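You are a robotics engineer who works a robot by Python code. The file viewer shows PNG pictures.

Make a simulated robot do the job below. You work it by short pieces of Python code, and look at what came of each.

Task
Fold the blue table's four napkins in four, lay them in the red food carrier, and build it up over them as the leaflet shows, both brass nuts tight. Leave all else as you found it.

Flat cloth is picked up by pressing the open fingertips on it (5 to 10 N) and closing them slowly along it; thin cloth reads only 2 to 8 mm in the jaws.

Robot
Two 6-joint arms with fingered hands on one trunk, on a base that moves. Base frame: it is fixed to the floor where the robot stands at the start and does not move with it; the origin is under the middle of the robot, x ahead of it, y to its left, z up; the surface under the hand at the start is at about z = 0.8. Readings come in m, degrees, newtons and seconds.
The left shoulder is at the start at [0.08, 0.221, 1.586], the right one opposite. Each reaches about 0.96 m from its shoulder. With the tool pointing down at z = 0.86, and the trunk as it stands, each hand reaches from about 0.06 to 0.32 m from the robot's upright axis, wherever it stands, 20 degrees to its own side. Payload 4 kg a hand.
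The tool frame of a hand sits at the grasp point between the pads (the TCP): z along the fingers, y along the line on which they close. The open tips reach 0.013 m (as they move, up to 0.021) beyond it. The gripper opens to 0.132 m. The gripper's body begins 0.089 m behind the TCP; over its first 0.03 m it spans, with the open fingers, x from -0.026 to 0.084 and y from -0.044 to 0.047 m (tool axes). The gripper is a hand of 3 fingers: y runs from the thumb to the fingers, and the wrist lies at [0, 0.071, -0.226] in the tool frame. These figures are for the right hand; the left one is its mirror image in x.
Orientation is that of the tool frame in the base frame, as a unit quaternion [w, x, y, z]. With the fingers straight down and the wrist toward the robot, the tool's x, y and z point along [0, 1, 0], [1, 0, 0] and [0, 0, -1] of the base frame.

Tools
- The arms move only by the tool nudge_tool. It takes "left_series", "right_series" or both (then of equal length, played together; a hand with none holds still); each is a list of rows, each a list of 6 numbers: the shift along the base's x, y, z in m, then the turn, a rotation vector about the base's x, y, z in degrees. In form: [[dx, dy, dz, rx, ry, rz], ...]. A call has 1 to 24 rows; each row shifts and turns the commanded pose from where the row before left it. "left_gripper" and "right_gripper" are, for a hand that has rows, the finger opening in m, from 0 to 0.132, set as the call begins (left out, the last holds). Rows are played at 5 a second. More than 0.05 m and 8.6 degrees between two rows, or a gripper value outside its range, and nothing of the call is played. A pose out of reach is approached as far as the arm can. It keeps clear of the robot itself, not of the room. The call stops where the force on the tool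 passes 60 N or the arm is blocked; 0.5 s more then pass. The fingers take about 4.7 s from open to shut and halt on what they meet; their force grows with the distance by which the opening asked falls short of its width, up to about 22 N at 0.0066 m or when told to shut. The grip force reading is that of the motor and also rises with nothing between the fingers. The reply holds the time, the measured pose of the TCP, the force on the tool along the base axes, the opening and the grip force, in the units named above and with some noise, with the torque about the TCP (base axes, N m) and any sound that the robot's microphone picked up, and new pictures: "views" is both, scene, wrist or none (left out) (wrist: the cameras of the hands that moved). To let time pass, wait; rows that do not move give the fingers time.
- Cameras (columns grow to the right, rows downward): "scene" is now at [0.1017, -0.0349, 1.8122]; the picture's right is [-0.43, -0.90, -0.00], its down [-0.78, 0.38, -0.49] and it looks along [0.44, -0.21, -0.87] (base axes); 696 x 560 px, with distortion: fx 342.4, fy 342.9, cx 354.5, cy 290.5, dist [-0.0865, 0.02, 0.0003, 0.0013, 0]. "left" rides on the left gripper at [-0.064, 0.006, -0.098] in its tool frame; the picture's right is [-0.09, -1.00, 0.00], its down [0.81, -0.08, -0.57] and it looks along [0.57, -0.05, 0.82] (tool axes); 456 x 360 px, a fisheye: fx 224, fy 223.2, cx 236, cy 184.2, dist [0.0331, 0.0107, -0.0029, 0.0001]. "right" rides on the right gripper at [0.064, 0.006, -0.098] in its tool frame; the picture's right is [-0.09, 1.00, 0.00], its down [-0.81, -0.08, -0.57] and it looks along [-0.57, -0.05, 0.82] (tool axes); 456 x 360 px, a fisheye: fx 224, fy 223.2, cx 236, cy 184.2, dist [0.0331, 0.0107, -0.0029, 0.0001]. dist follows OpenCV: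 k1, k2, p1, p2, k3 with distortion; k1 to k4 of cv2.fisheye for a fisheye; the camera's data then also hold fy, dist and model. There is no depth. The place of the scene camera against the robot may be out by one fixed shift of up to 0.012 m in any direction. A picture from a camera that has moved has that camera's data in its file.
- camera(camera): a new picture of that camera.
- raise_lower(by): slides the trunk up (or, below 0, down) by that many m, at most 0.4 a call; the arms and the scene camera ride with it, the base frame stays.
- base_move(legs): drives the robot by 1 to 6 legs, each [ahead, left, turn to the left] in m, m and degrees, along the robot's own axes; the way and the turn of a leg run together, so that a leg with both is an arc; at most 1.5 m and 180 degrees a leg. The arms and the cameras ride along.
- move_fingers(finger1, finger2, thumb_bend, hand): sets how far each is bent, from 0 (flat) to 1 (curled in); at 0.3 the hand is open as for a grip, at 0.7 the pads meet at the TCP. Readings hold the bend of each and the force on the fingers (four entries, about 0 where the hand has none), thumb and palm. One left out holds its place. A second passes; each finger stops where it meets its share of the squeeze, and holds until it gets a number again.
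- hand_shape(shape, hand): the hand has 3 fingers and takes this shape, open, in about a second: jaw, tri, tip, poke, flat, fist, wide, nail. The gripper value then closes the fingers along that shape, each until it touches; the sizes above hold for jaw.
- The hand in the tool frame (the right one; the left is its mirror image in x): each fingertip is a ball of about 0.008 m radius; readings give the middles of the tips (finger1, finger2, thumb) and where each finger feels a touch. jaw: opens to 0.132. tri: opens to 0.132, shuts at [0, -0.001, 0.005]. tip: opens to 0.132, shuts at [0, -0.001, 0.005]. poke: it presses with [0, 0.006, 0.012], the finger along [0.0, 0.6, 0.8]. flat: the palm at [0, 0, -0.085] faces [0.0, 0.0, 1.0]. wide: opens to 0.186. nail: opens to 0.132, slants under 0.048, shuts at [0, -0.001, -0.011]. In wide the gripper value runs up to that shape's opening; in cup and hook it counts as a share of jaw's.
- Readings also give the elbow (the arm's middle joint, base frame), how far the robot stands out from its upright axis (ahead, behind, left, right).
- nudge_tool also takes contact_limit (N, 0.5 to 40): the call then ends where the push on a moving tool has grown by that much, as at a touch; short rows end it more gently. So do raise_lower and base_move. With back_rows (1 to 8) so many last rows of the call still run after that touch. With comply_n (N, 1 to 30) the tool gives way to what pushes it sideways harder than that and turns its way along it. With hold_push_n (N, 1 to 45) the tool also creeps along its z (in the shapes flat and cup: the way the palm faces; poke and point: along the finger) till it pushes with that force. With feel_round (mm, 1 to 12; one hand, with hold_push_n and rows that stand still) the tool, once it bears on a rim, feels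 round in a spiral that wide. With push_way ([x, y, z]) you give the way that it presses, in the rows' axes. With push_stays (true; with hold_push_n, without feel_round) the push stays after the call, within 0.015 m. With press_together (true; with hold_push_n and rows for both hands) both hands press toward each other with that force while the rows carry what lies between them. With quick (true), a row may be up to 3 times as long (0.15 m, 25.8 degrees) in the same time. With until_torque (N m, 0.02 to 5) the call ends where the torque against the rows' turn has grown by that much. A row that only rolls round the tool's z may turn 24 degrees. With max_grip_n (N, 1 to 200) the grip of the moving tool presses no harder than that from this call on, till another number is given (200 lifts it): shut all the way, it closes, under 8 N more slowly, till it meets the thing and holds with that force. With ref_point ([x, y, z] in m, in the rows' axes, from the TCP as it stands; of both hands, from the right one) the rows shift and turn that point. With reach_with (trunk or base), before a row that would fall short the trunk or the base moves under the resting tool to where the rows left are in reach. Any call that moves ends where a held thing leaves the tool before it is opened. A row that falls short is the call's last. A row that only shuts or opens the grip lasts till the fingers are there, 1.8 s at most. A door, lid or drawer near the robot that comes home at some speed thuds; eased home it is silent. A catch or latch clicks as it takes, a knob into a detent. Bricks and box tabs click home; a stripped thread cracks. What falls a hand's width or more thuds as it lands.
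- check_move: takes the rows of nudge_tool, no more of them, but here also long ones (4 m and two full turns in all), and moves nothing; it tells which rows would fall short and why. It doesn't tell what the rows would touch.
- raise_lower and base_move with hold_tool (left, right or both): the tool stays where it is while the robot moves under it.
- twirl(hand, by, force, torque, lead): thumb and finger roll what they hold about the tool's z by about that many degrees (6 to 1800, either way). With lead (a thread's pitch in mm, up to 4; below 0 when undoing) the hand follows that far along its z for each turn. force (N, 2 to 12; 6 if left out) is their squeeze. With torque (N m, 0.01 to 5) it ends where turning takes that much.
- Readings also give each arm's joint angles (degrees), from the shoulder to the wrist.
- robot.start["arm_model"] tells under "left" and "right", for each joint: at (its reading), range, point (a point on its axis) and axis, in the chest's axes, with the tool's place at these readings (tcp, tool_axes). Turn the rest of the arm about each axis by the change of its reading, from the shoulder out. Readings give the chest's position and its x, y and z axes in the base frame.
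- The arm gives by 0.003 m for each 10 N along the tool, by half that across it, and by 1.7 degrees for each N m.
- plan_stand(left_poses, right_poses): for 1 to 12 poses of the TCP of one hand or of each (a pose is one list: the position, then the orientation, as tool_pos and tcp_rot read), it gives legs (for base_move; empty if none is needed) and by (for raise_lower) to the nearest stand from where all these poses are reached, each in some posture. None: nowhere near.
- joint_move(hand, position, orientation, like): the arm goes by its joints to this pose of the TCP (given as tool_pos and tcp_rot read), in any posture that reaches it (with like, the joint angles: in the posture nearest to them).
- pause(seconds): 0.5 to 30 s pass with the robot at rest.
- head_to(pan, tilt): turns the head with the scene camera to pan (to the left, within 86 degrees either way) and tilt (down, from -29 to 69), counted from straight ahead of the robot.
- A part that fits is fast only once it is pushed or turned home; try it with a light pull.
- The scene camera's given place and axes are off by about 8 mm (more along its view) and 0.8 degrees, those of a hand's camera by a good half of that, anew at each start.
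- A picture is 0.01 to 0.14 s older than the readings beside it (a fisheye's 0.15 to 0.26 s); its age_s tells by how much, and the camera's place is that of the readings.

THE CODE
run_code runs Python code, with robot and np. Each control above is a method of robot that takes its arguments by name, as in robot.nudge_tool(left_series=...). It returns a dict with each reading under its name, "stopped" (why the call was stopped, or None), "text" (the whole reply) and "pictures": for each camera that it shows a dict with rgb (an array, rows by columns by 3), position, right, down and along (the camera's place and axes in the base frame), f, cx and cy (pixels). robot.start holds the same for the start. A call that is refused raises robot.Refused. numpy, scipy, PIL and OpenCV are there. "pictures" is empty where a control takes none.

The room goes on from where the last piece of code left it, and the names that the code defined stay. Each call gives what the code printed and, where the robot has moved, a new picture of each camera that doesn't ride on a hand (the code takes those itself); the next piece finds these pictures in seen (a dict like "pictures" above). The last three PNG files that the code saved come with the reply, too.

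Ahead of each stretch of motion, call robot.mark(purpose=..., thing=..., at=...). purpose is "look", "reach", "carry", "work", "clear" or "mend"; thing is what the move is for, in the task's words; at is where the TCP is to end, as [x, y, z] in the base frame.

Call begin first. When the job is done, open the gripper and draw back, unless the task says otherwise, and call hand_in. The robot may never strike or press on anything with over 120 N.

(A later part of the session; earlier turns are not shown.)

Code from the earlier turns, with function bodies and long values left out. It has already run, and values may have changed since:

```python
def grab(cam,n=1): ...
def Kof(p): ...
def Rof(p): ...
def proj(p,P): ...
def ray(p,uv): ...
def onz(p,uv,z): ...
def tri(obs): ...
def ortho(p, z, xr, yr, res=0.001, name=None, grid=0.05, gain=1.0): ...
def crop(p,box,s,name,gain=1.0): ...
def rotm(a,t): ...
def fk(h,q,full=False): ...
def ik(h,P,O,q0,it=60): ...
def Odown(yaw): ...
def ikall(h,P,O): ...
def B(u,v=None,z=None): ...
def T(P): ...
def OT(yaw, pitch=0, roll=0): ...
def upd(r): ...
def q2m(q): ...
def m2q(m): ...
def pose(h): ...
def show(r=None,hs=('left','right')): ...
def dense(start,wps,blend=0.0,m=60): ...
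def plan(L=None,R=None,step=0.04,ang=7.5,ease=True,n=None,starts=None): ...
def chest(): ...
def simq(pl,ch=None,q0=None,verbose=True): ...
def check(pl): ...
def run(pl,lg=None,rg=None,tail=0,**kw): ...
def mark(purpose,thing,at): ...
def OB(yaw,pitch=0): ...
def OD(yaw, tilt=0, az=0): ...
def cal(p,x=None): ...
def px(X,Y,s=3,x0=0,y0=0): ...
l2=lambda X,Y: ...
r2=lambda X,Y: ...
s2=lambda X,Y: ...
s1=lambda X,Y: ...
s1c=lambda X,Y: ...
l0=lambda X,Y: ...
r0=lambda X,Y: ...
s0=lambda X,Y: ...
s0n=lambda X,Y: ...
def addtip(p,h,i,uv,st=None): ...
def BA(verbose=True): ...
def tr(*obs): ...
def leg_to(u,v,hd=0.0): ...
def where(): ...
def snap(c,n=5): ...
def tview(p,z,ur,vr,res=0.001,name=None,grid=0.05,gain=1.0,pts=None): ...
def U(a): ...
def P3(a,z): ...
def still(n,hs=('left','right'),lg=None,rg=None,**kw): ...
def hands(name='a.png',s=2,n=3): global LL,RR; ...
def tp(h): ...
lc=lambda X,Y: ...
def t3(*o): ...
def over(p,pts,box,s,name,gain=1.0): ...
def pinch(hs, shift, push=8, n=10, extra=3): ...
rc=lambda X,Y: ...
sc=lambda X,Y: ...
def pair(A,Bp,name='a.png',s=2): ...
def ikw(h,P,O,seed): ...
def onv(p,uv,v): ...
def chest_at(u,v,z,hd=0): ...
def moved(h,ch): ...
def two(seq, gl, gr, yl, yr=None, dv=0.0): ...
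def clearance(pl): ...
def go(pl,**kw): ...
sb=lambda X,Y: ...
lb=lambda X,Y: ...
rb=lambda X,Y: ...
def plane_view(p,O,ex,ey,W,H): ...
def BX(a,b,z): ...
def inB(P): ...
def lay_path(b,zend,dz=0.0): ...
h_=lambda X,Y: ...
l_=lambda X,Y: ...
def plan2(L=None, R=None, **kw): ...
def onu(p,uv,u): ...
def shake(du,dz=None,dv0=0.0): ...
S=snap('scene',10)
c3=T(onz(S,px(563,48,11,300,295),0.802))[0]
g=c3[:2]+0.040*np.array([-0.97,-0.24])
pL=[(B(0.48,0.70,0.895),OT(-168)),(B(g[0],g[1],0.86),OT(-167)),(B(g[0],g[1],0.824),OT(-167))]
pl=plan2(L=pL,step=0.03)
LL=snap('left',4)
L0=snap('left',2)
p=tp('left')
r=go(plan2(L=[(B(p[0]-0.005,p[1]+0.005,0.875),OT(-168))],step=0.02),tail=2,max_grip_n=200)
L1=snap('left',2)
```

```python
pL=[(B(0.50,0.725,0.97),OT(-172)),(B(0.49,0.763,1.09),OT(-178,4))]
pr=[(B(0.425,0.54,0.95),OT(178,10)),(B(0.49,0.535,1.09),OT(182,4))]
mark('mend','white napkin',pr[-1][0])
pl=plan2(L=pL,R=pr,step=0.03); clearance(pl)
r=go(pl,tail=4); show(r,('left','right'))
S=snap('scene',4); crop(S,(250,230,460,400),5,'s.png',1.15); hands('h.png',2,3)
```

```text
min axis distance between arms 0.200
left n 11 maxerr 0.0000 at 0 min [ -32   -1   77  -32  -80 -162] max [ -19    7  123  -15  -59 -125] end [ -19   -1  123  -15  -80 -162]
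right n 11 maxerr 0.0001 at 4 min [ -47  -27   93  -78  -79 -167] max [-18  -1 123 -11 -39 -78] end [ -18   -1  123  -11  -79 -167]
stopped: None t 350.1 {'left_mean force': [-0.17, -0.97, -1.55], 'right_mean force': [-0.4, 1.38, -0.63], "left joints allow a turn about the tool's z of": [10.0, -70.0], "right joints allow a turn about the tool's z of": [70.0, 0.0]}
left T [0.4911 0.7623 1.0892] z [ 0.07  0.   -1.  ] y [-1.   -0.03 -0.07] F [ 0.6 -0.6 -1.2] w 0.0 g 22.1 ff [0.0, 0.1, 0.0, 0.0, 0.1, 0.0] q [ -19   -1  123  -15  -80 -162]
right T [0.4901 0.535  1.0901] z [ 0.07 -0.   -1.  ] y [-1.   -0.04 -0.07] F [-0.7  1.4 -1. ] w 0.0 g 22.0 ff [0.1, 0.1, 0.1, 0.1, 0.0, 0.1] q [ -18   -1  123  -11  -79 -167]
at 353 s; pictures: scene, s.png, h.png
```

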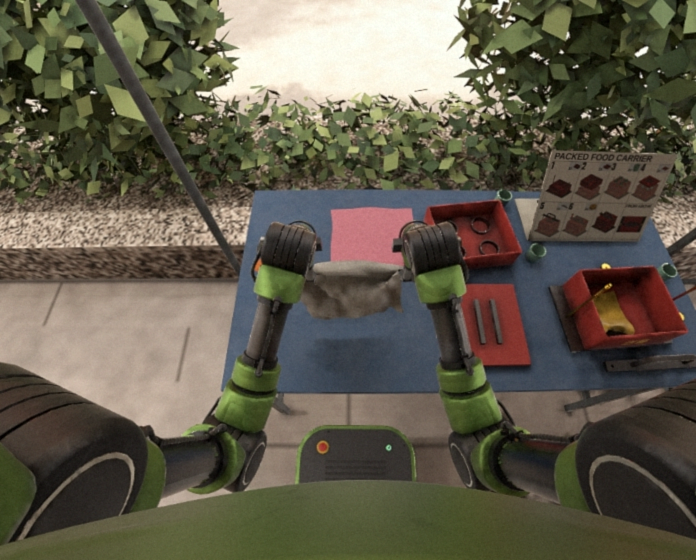

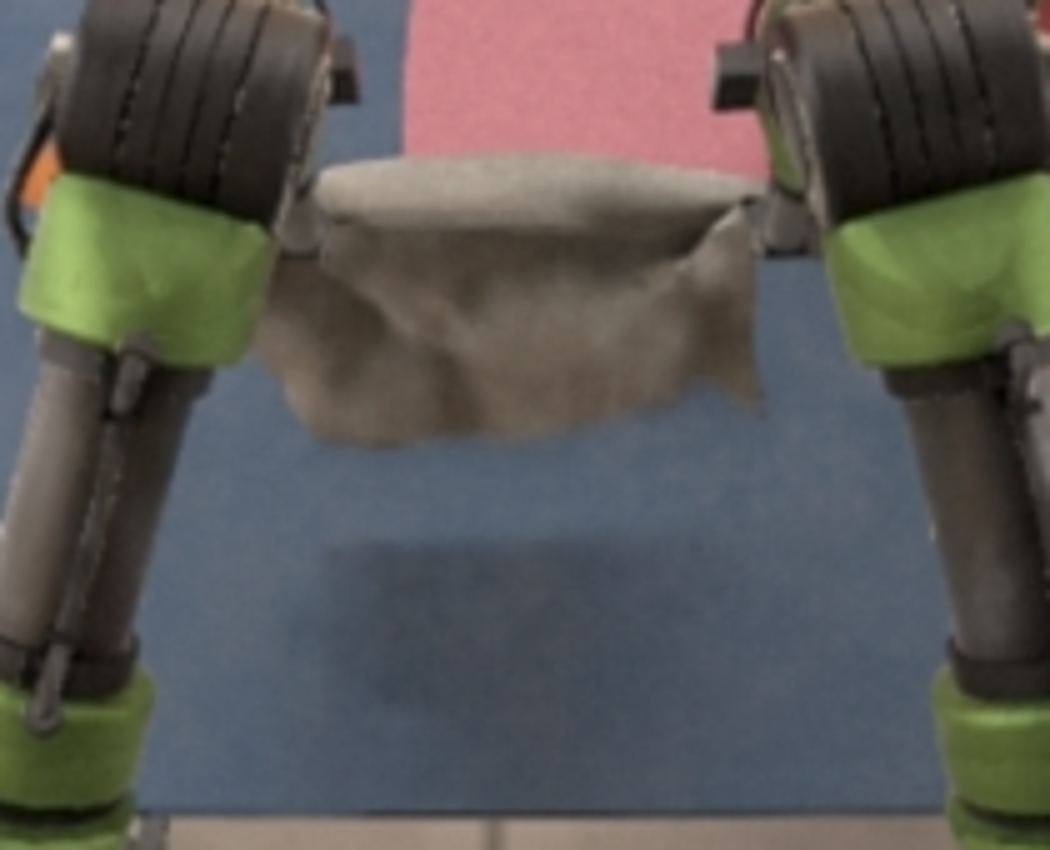

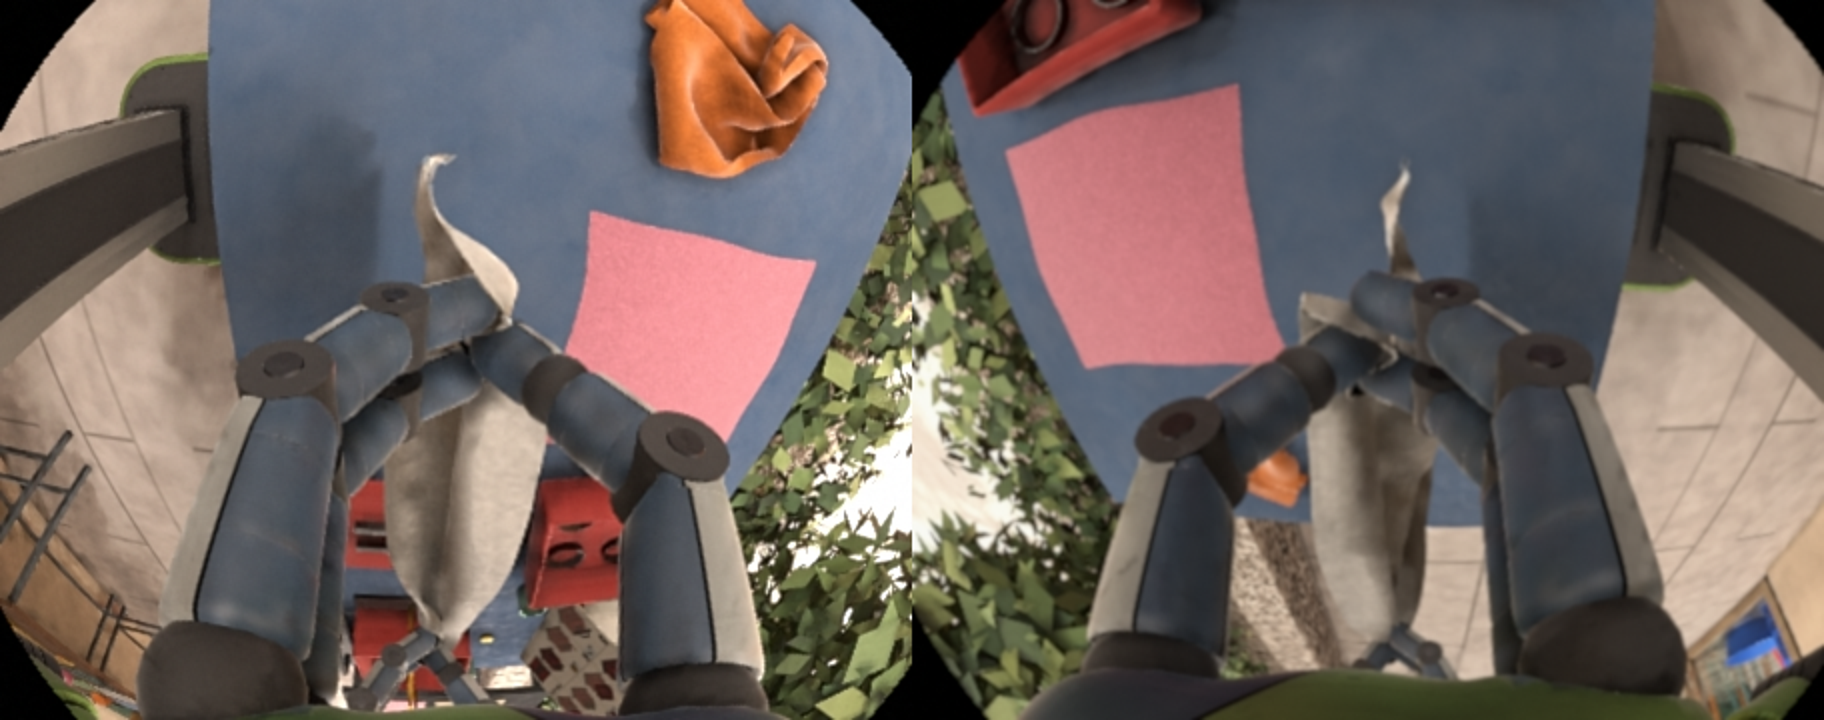

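```python
pL=[(B(0.60,0.769,1.085),OT(-178,6))]
pr=[(B(0.60,0.529,1.085),OT(180,6))]
pl=plan2(L=pL,R=pr,step=0.025); clearance(pl)
r=go(pl,tail=4); show(r,('left','right'))
S=snap('scene',4); crop(S,(270,200,440,340),6,'s.png',1.15); hands('h.png',2,3)
```

```text
min axis distance between arms 0.226
left n 6 maxerr 0.0002 at 1 min [ -19   -1  105  -15  -80 -165] max [ -14   12  123  -12  -73 -162] end [ -14   12  105  -12  -73 -165]
right n 6 maxerr 0.0002 at 1 min [ -18   -1  105  -11  -79 -168] max [ -13   12  123  -10  -72 -167] end [ -13   12  105  -10  -72 -168]
stopped: None t 355.1 {'left_mean force': [-0.59, -3.49, -1.26], 'right_mean force': [0.37, 4.02, -0.11], "left joints allow a turn about the tool's z of": [0.0, -80.0], "right joints allow a turn about the tool's z of": [90.0, 0.0]}
left T [0.6012 0.7684 1.0859] z [ 0.11 -0.01 -0.99] y [-0.99 -0.03 -0.11] F [-0.  -3.7 -1.4] w 0.0 g 21.8 ff [0.0, 0.0, 0.1, 0.1, 0.1, 0.0] q [ -14   12  106  -12  -73 -165]
right T [0.6012 0.5301 1.0854] z [ 0.1   0.01 -0.99] y [-0.99 -0.   -0.1 ] F [-0.7  4.1 -0.1] w 0.0 g 21.4 ff [0.0, 0.0, 0.0, 0.1, 0.0, 0.1] q [ -13   12  105   -9  -72 -168]
at 356 s; pictures: scene, s.png, h.png
```

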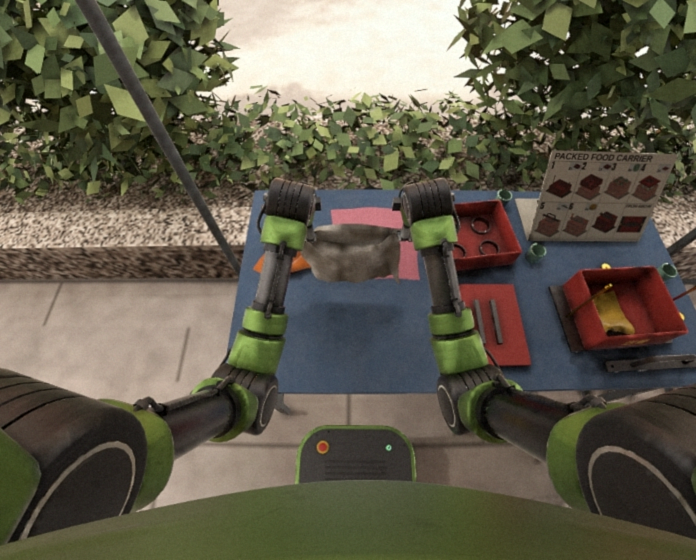

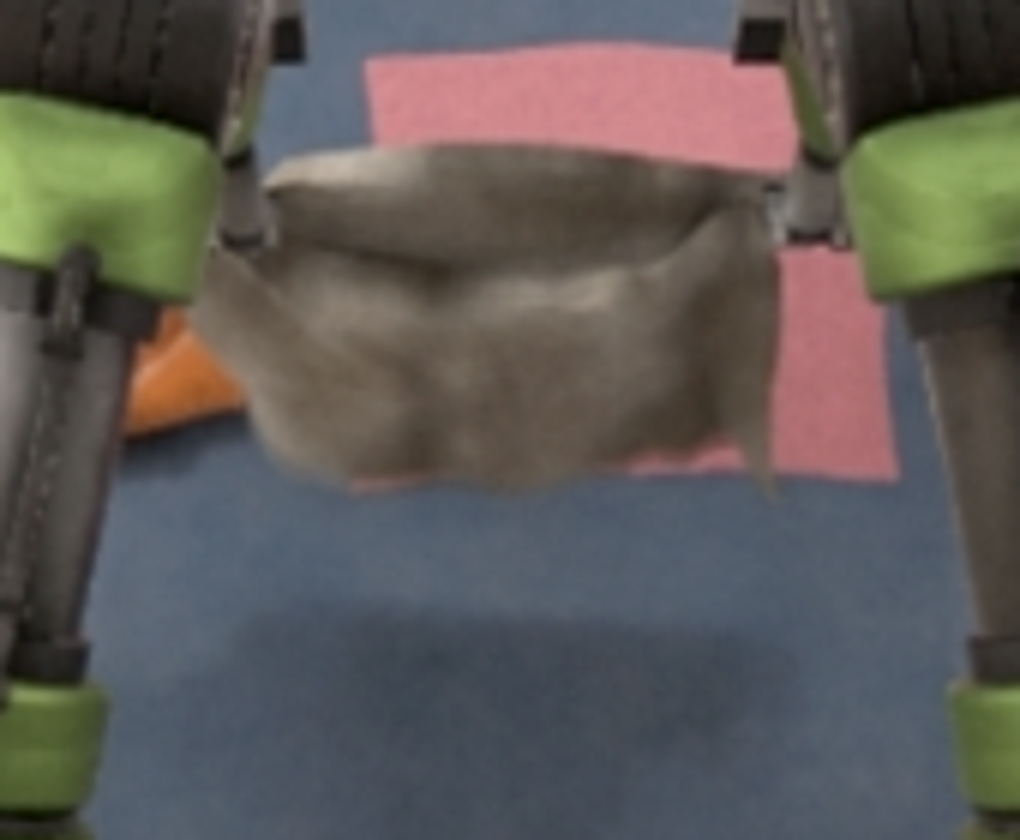

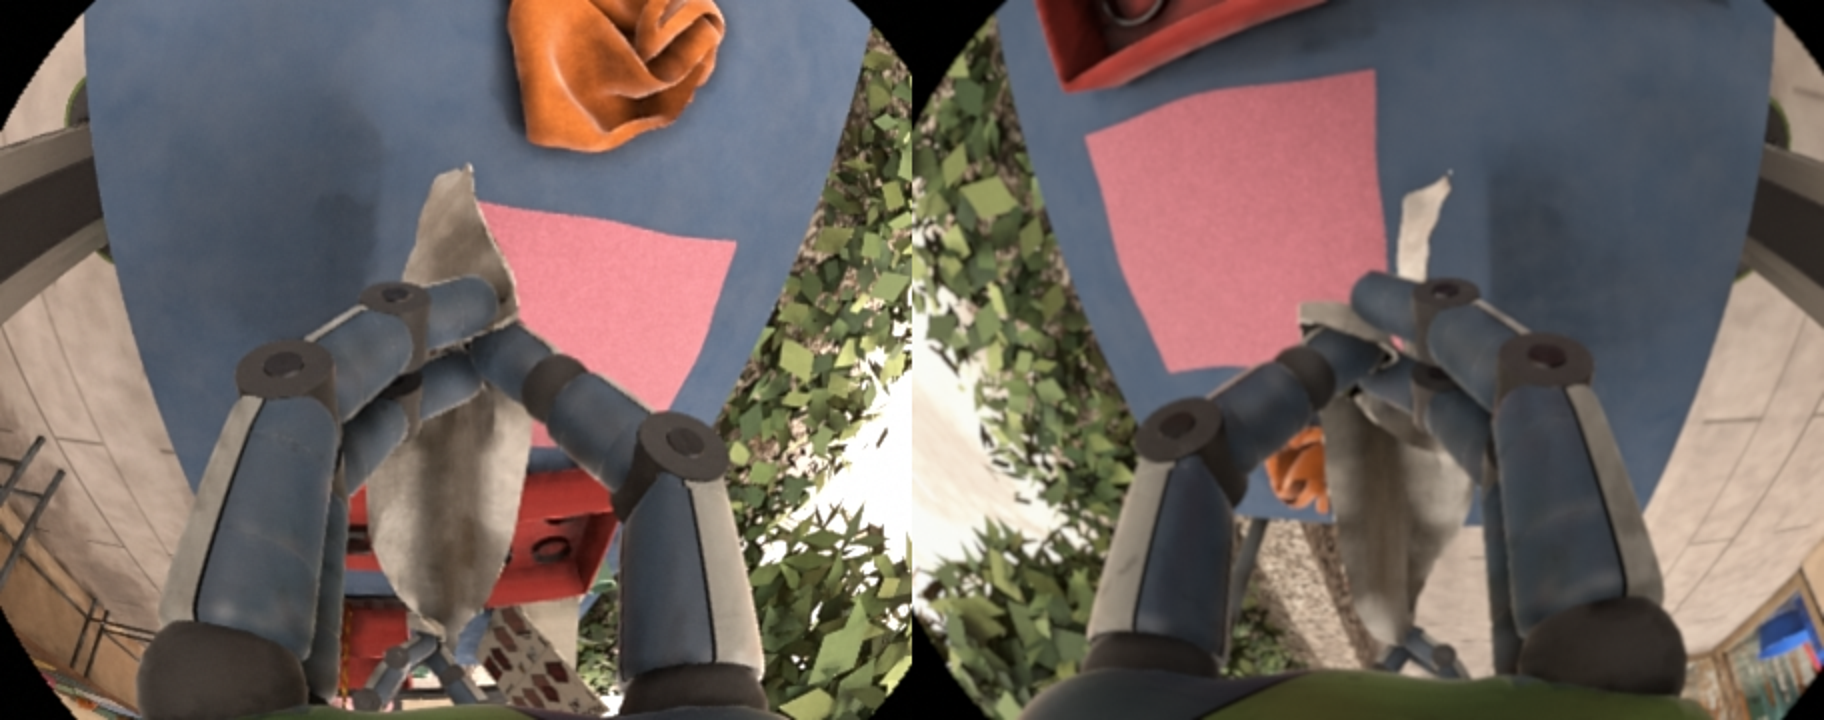

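```python
gl=(0.0,0.768); gr=(0.0,0.530)
seq=[(0.595,1.055,6),(0.555,1.005,8),(0.485,0.945,11),(0.41,0.885,14),(0.355,0.848,16),(0.325,0.832,16)]
w=two(seq,gl,gr,-178,180)
pl=plan2(**w,step=0.03); clearance(pl)
mark('mend','white napkin',w['R'][-1][0])
r=go(pl,tail=2); show(r,('left','right'))
S=snap('scene',6); tview(S,0.805,(0.26,0.66),(0.44,0.86),0.0004,'t.png',0.05,1.1); hands('h.png',2,4)
```

```text
min axis distance between arms 0.235
left n 14 maxerr 0.0001 at 11 min [ -43  -29   98  -62  -73 -165] max [-14  12 106 -12 -38 -95] end [-43 -29  98 -62 -42 -95]
right n 14 maxerr 0.0001 at 12 min [ -41  -29   98  -62  -72 -168] max [-13  13 106  -9 -34 -99] end [-41 -29  98 -62 -37 -99]
stopped: None t 359.5 {'left_mean force': [0.22, -3.94, -1.66], 'right_mean force': [1.06, 3.73, -0.32], "left joints allow a turn about the tool's z of": [20.0, -310.0], "right joints allow a turn about the tool's z of": [310.0, -20.0]}
left T [0.3247 0.7677 0.8318] z [ 0.27  0.   -0.96] y [-0.96 -0.04 -0.27] F [ 1.2 -4.2 -1.4] w 0.0 g 22.0 ff [0.0, 0.0, 0.0, 0.0, 0.0, 0.0] q [-43 -29  98 -62 -42 -95]
right T [0.3245 0.5301 0.8316] z [ 0.28  0.   -0.96] y [-0.96  0.   -0.28] F [ 0.2  4.1 -0.2] w 0.0 g 22.1 ff [0.0, 0.0, 0.0, 0.0, 0.0, 0.1] q [-41 -30  98 -62 -38 -98]
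at 360 s; pictures: scene, t.png, h.png
```

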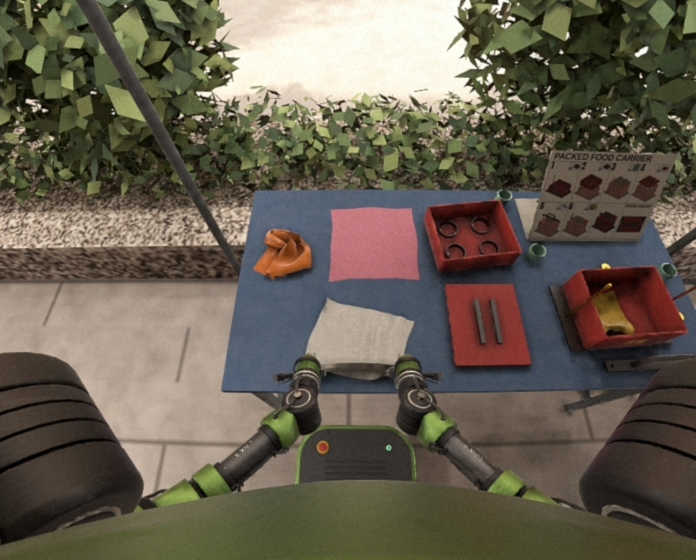

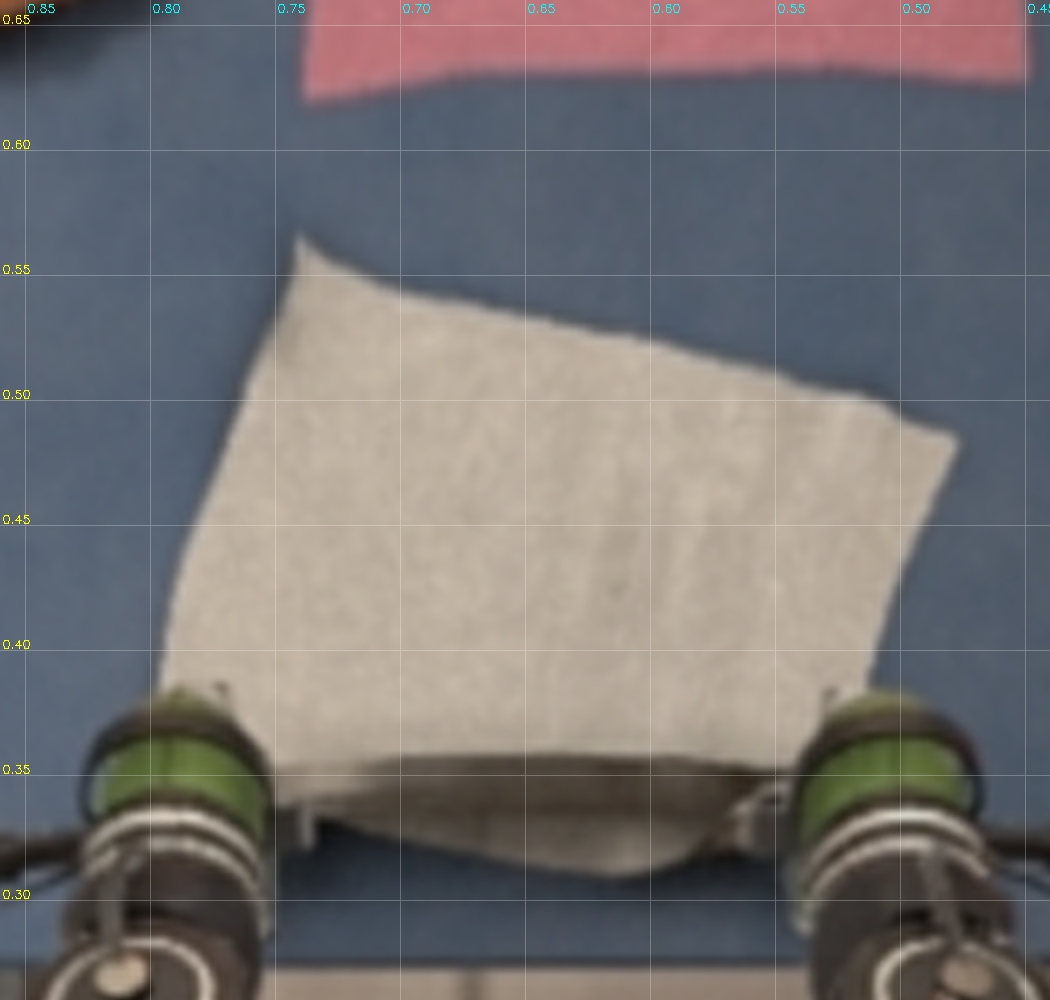

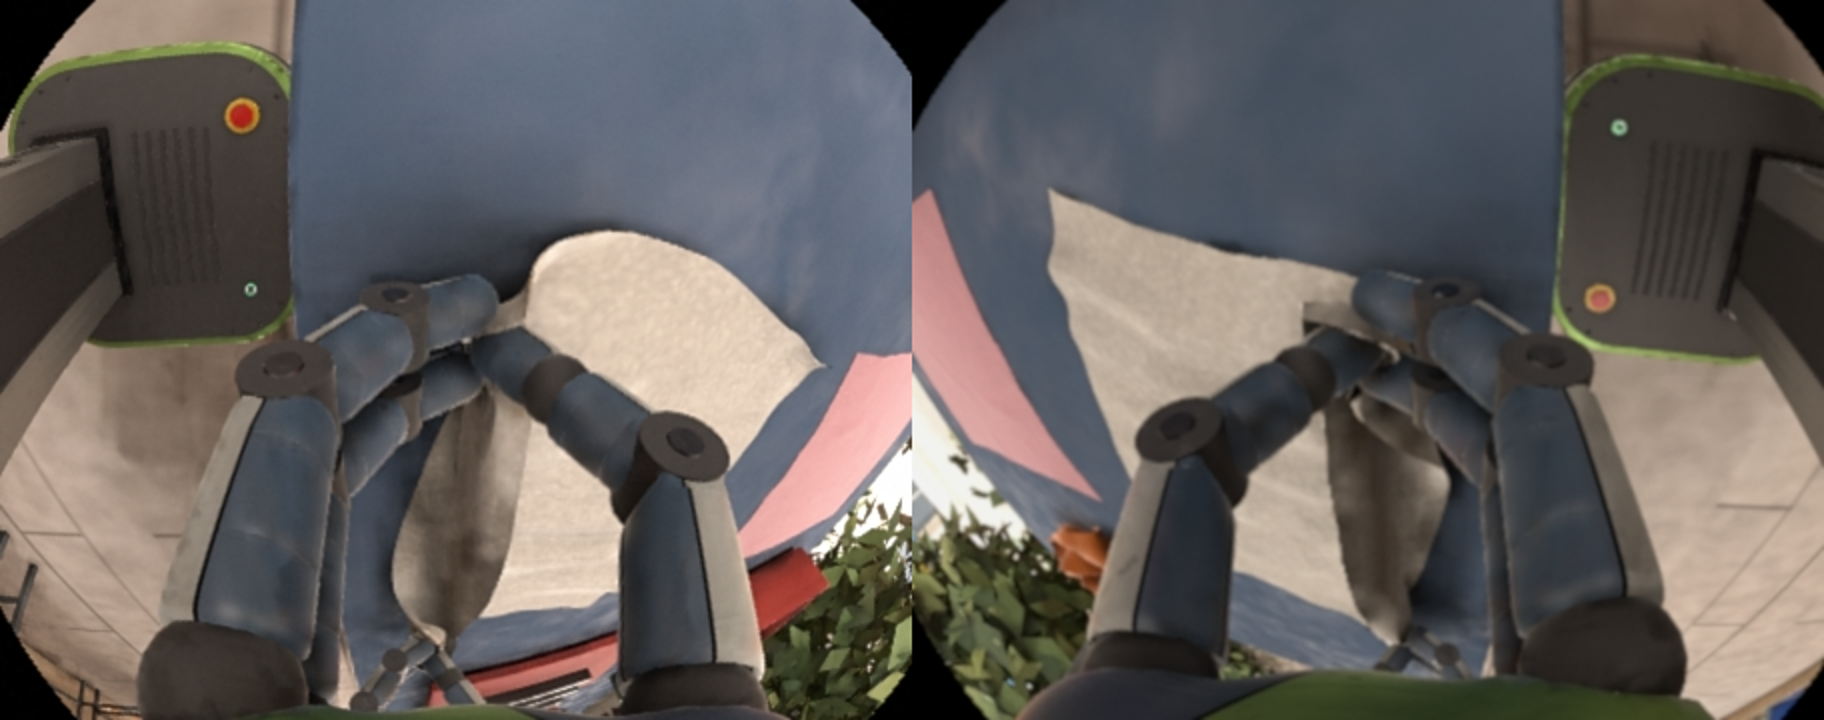

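```python
mark('mend','white napkin',B(0.44,0.49,0.92))
r=still(4,lg=0.04,rg=0.04)
pL=[(B(0.31,0.772,0.875),OT(-178,12)),(B(0.38,0.79,0.92),OT(-178,3)),(B(0.48,0.775,0.92),OT(-180,0))]
pr=[(B(0.31,0.525,0.875),OT(180,12)),(B(0.37,0.495,0.92),OT(172,3)),(B(0.44,0.485,0.92),OT(166,0))]
pl=plan2(L=pL,R=pr,step=0.035); clearance(pl)
r=go(pl,tail=2); show(r,('left','right'))
S=snap('scene',6); tview(S,0.803,(0.22,0.62),(0.44,0.86),0.0004,'t.png',0.05,1.1); hands('h.png',2,4)
```

```text
min axis distance between arms 0.234
left n 8 maxerr 0.0001 at 5 min [ -43  -32   97  -62  -56 -160] max [-16  -6 113 -13 -42 -95] end [ -16   -6  100  -13  -56 -160]
right n 8 maxerr 0.0000 at 2 min [ -41  -33   98  -62  -59 -147] max [-14 -12 114 -20 -38 -98] end [ -14  -12  106  -20  -59 -147]
stopped: None t 363.9 {'left_mean force': [0.19, 0.13, -0.52], 'right_mean force': [-0.49, 0.35, -0.5], "left joints allow a turn about the tool's z of": [0.0, -100.0], "right joints allow a turn about the tool's z of": [90.0, -10.0]}
left T [0.48   0.7748 0.9197] z [-0.01 -0.   -1.  ] y [-1.   -0.    0.01] F [ 0.   0.4 -0.4] w 0.041 g 0.1 ff [0.0, 0.0, 0.0, 0.0, 0.1, 0.0] q [ -16   -6  100  -12  -56 -160]
right T [0.4409 0.4844 0.9195] z [-0.  0. -1.] y [-0.97  0.24  0.  ] F [-0.6  0.4 -0.4] w 0.0405 g 0.1 ff [0.1, 0.0, 0.1, 0.1, 0.0, 0.0] q [ -14  -12  106  -20  -59 -148]
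at 364 s; pictures: scene, t.png, h.png
```

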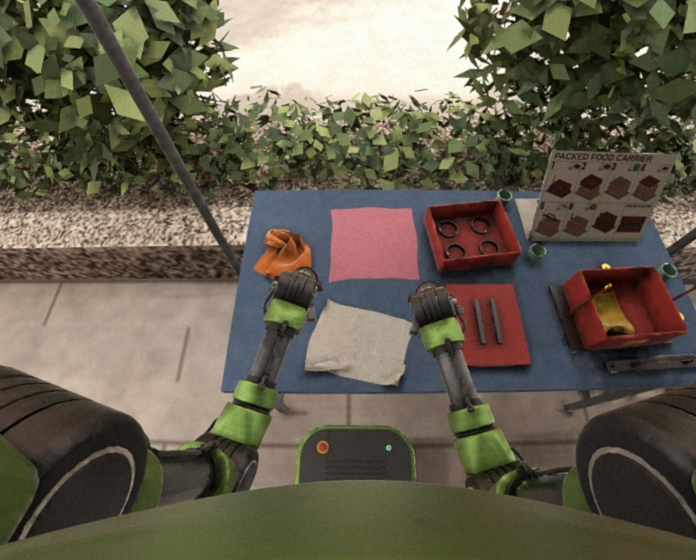

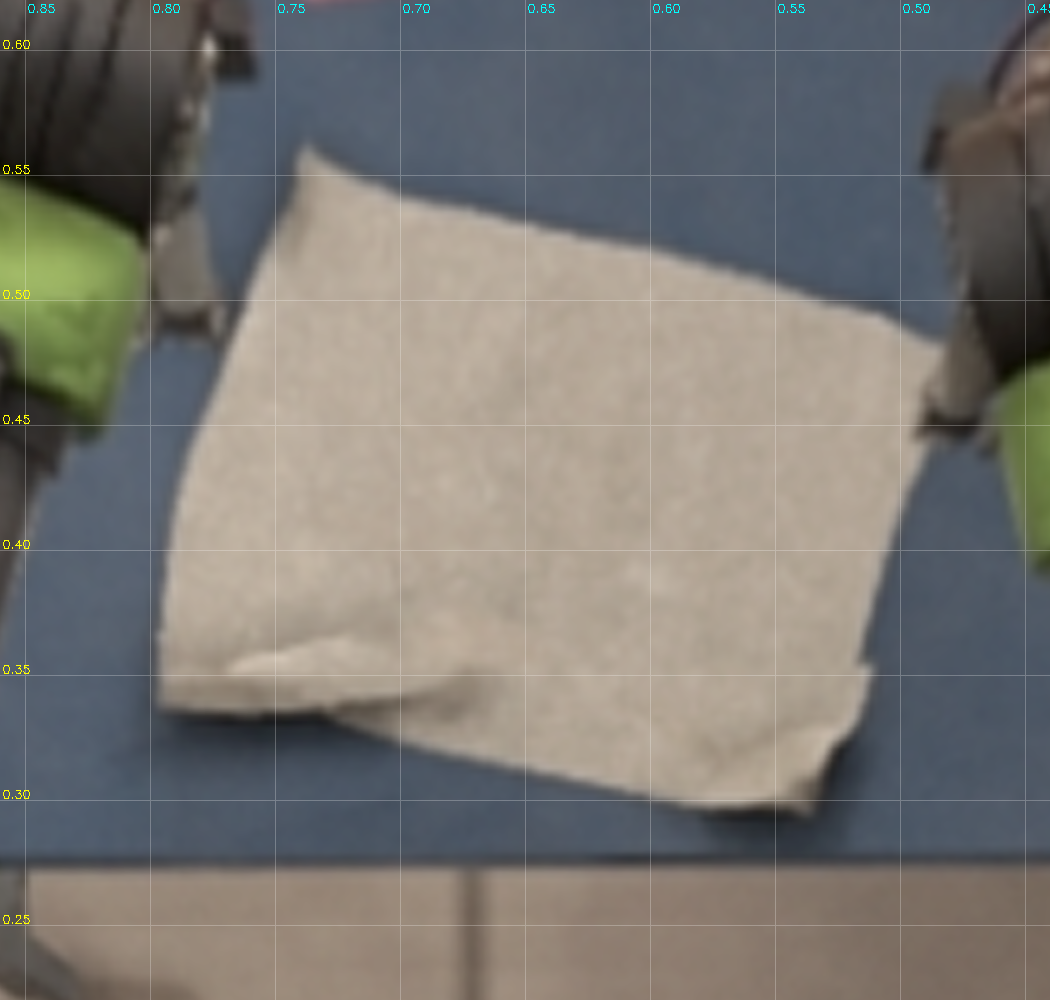

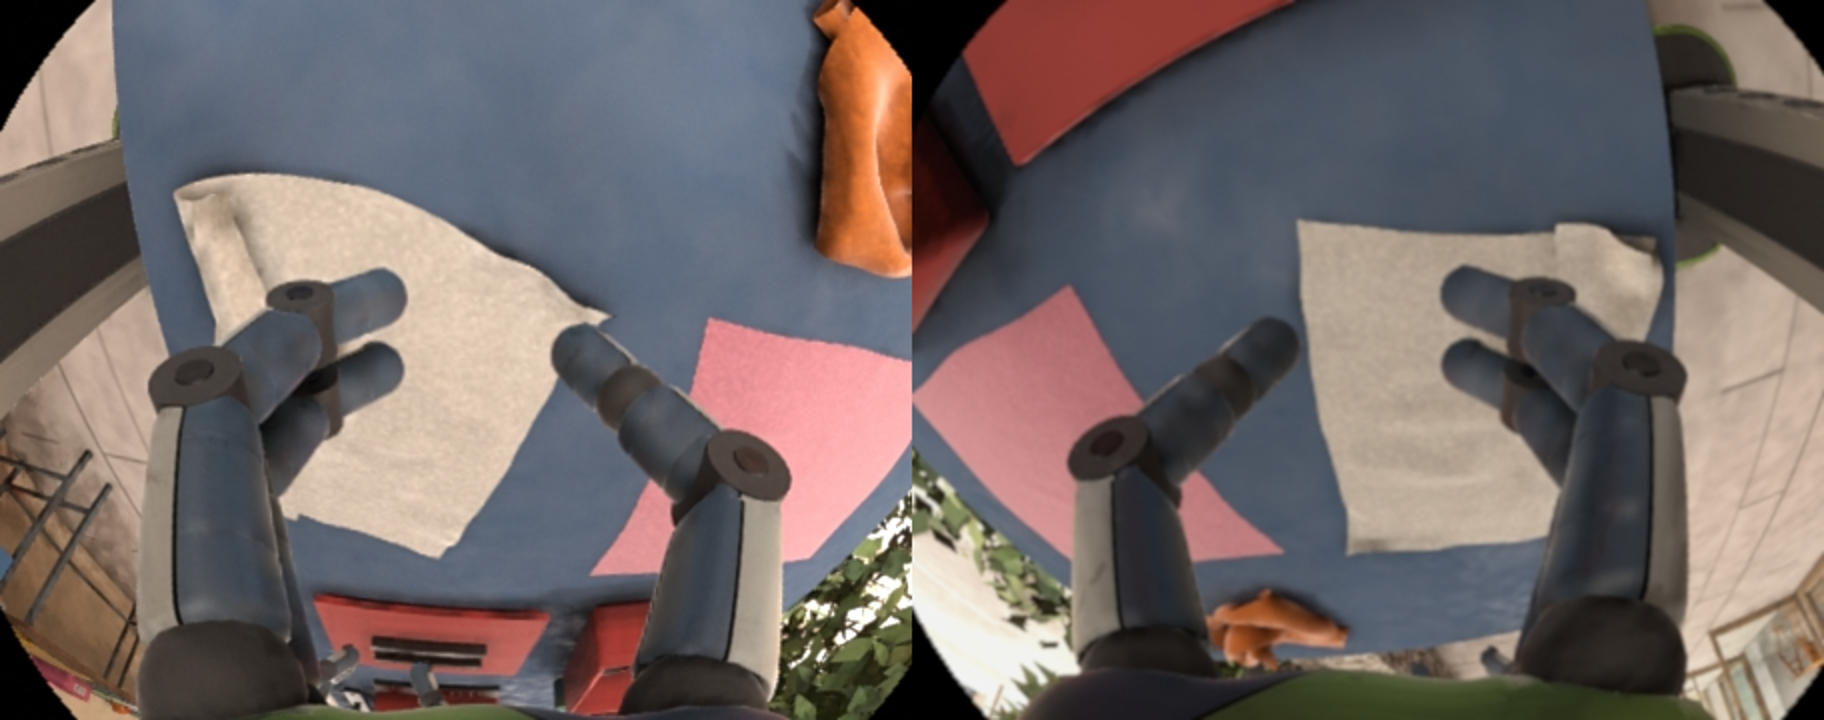

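```python
gL=(0.512,0.733); gR=(0.450,0.510)
pL=[(B(*gL,0.865),OT(-192)),(B(*gL,0.823),OT(-194))]
pr=[(B(*gR,0.865),OT(165)),(B(*gR,0.823),OT(165))]
mark('mend','white napkin',pr[-1][0])
pl=plan2(L=pL,R=pr,step=0.028); clearance(pl)
r=go(pl,tail=1,lg=0.044,rg=0.044)
r=still(6,hold_push_n=8); show(r,('left','right'))
hands('p.png',2,2)
r=pinch(('left','right'),[(0,0),(0,0)]); show(r,('left','right'))
hands('h.png',2,2)
```

```text
min axis distance between arms 0.228
left n 6 maxerr 0.0015 at 6 min [ -19   -6   74  -13  -56 -172] max [ -16    3  100   -5  -37 -160] end [ -18    3   74   -5  -37 -172]
right n 6 maxerr 0.0002 at 1 min [ -18  -12   84  -29  -59 -148] max [ -14   -7  106  -20  -46 -133] end [ -18   -7   84  -29  -46 -133]
stopped: None t 367.6 {'left_mean force': [-0.86, 0.24, 5.62], 'right_mean force': [-0.43, -0.42, 5.46], "left joints allow a turn about the tool's z of": [0.0, -350.0], "right joints allow a turn about the tool's z of": [320.0, -20.0]}
left T [0.5133 0.7318 0.8156] z [ 0.  0. -1.] y [-0.97  0.24 -0.  ] F [-2.  -0.1 10.8] w 0.0443 g 0.0 ff [0.1, 0.0, 0.0, 0.1, 0.1, 0.1] q [ -18    4   72   -6  -35 -172]
right T [0.4493 0.5108 0.8149] z [ 0. -0. -1.] y [-0.97  0.26 -0.  ] F [-0.1 -2.2  8.6] w 0.0437 g 0.0 ff [0.0, 0.0, 0.0, 0.0, 0.1, 0.0] q [ -19   -6   82  -30  -45 -131]
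stopped: None t 372.8 {'left_mean force': [-0.64, -0.17, 7.74], 'right_mean force': [-0.72, 0.62, 7.92], "left joints allow a turn about the tool's z of": [0.0, -350.0], "right joints allow a turn about the tool's z of": [320.0, -20.0]}
left T [0.5134 0.7319 0.8159] z [ 0.01 -0.   -1.  ] y [-0.97  0.24 -0.01] F [-0.3 -0.3  7.8] w 0.0 g 6.4 ff [0.1, 0.0, 0.1, 0.0, 0.0, 0.0] q [ -18    3   72   -6  -35 -172]
right T [0.4502 0.511  0.8151] z [ 0.01 -0.   -1.  ] y [-0.97  0.26 -0.01] F [-0.6  0.2  7.7] w 0.0 g 6.9 ff [0.0, 0.0, 0.0, 0.0, 0.0, 0.1] q [ -19   -6   82  -30  -45 -131]
at 373 s; pictures: scene, p.png, h.png
```

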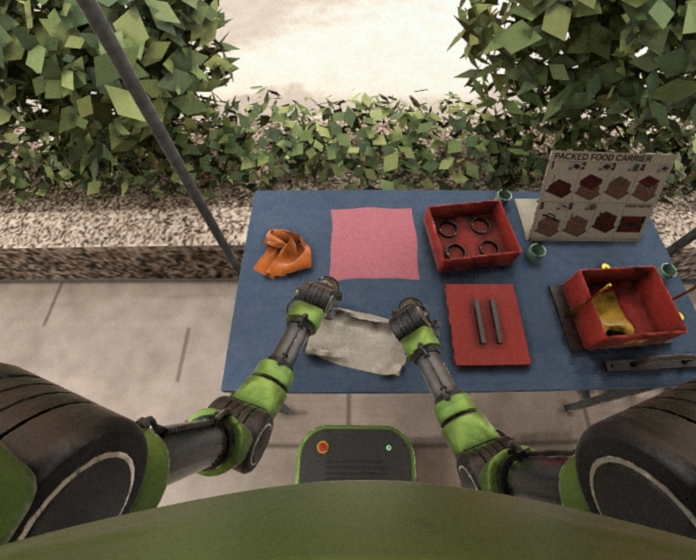

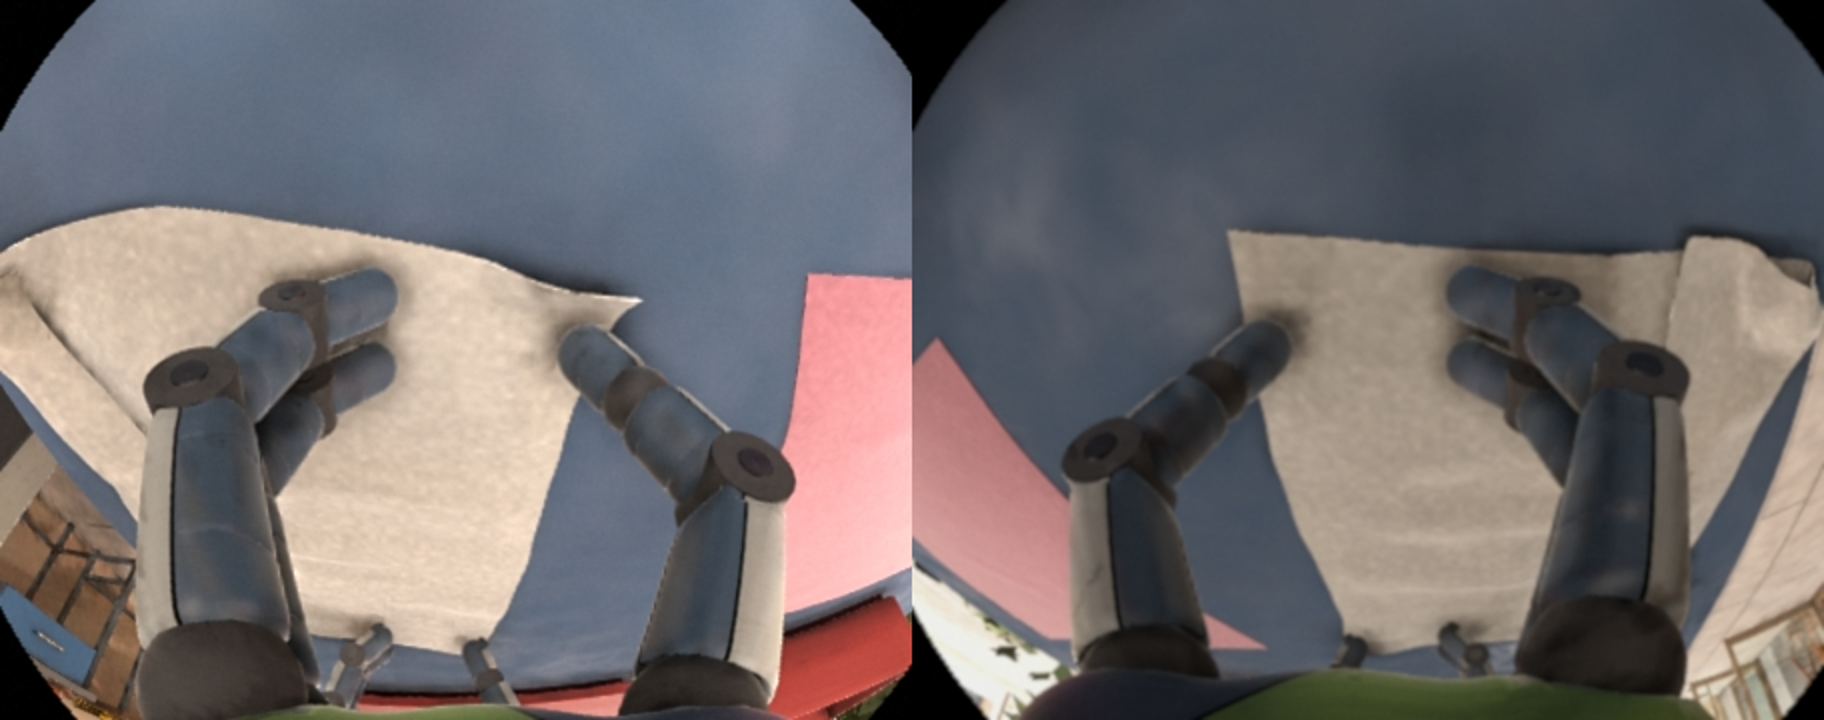

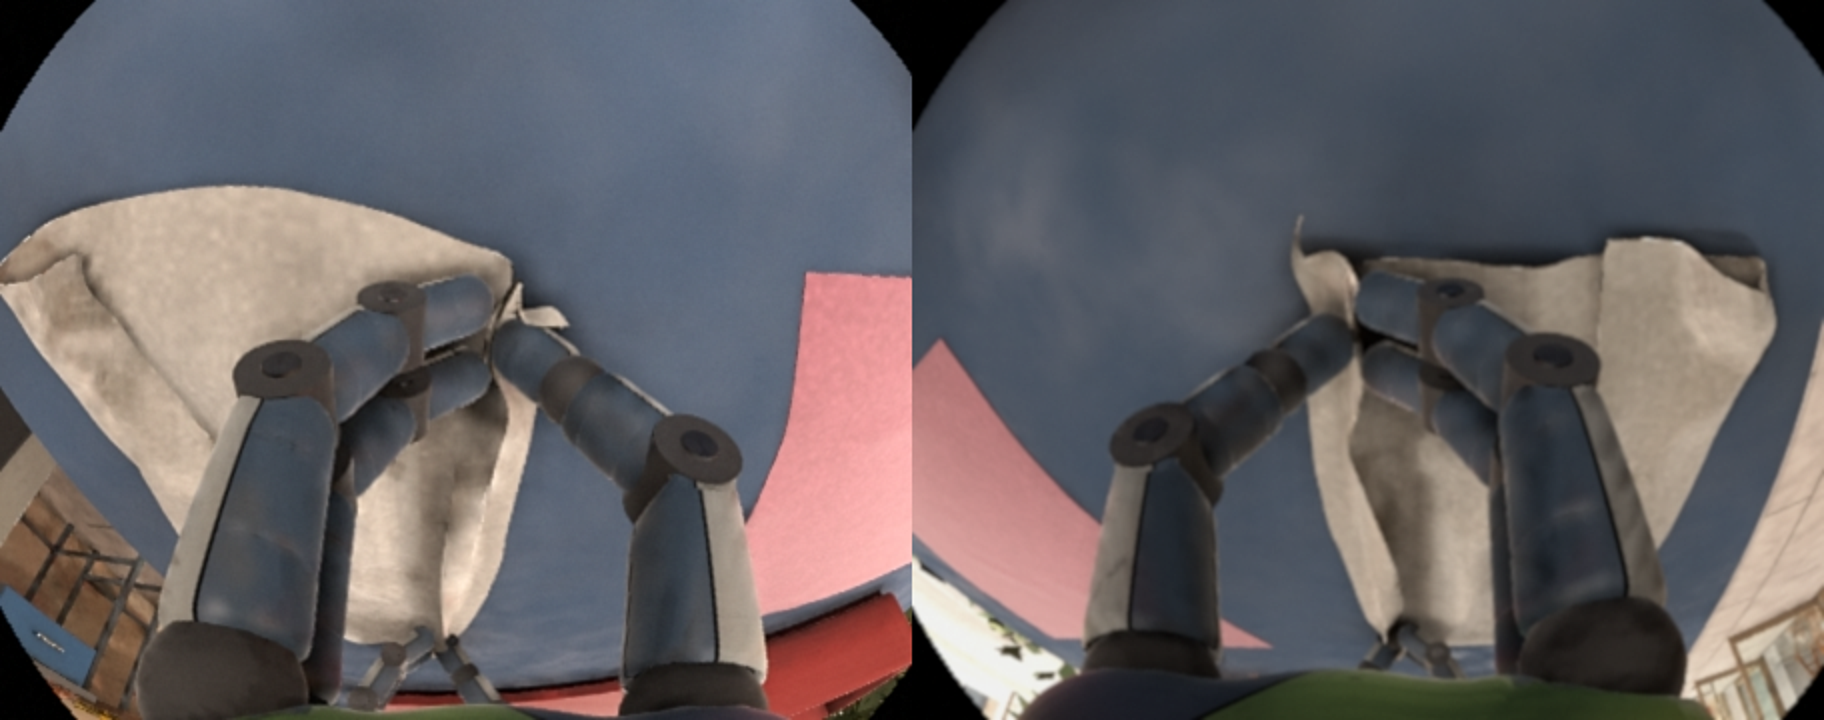

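```python
pL=[(B(0.49,0.737,0.88),OT(-190)),(B(0.41,0.755,0.98),OT(-181)),(B(0.345,0.763,1.07),OT(-178))]
pr=[(B(0.44,0.513,0.88),OT(168)),(B(0.395,0.526,0.98),OT(176)),(B(0.345,0.533,1.07),OT(178))]
mark('mend','white napkin',pr[-1][0])
pl=plan2(L=pL,R=pr,step=0.03); clearance(pl)
r=go(pl,tail=3,max_grip_n=200); show(r,('left','right'))
S=snap('scene',3); crop(S,(260,270,450,420),5,'s.png',1.15); hands('h.png',2,2)
```

```text
min axis distance between arms 0.225
left n 12 maxerr 0.0000 at 0 min [ -30  -21   72  -20  -83 -171] max [ -18    4  138   -6  -35 -152] end [ -30  -21  138  -20  -83 -152]
right n 12 maxerr 0.0000 at 2 min [ -28  -21   82  -30  -82 -154] max [ -18   -6  138  -18  -45 -131] end [ -28  -21  138  -19  -82 -154]
stopped: None t 375.8 {'left_mean force': [-0.5, -2.13, -0.32], 'right_mean force': [0.1, 2.68, -0.36], "left joints allow a turn about the tool's z of": [10.0, -50.0], "right joints allow a turn about the tool's z of": [50.0, -10.0]}
left T [0.3436 0.7634 1.0656] z [-0.   -0.01 -1.  ] y [-1.   -0.03  0.  ] F [ 0.  -2.4 -0.9] w 0.0 g 22.3 ff [0.0, 0.0, 0.0, 0.0, 0.0, 0.0] q [ -29  -22  138  -20  -81 -151]
right T [0.3443 0.5327 1.067 ] z [-0. -0. -1.] y [-1.    0.03  0.  ] F [-0.1  2.6 -0.7] w 0.0 g 21.6 ff [0.0, 0.0, 0.1, 0.1, 0.1, 0.0] q [ -29  -21  138  -19  -81 -153]
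at 378 s; pictures: scene, s.png, h.png
```

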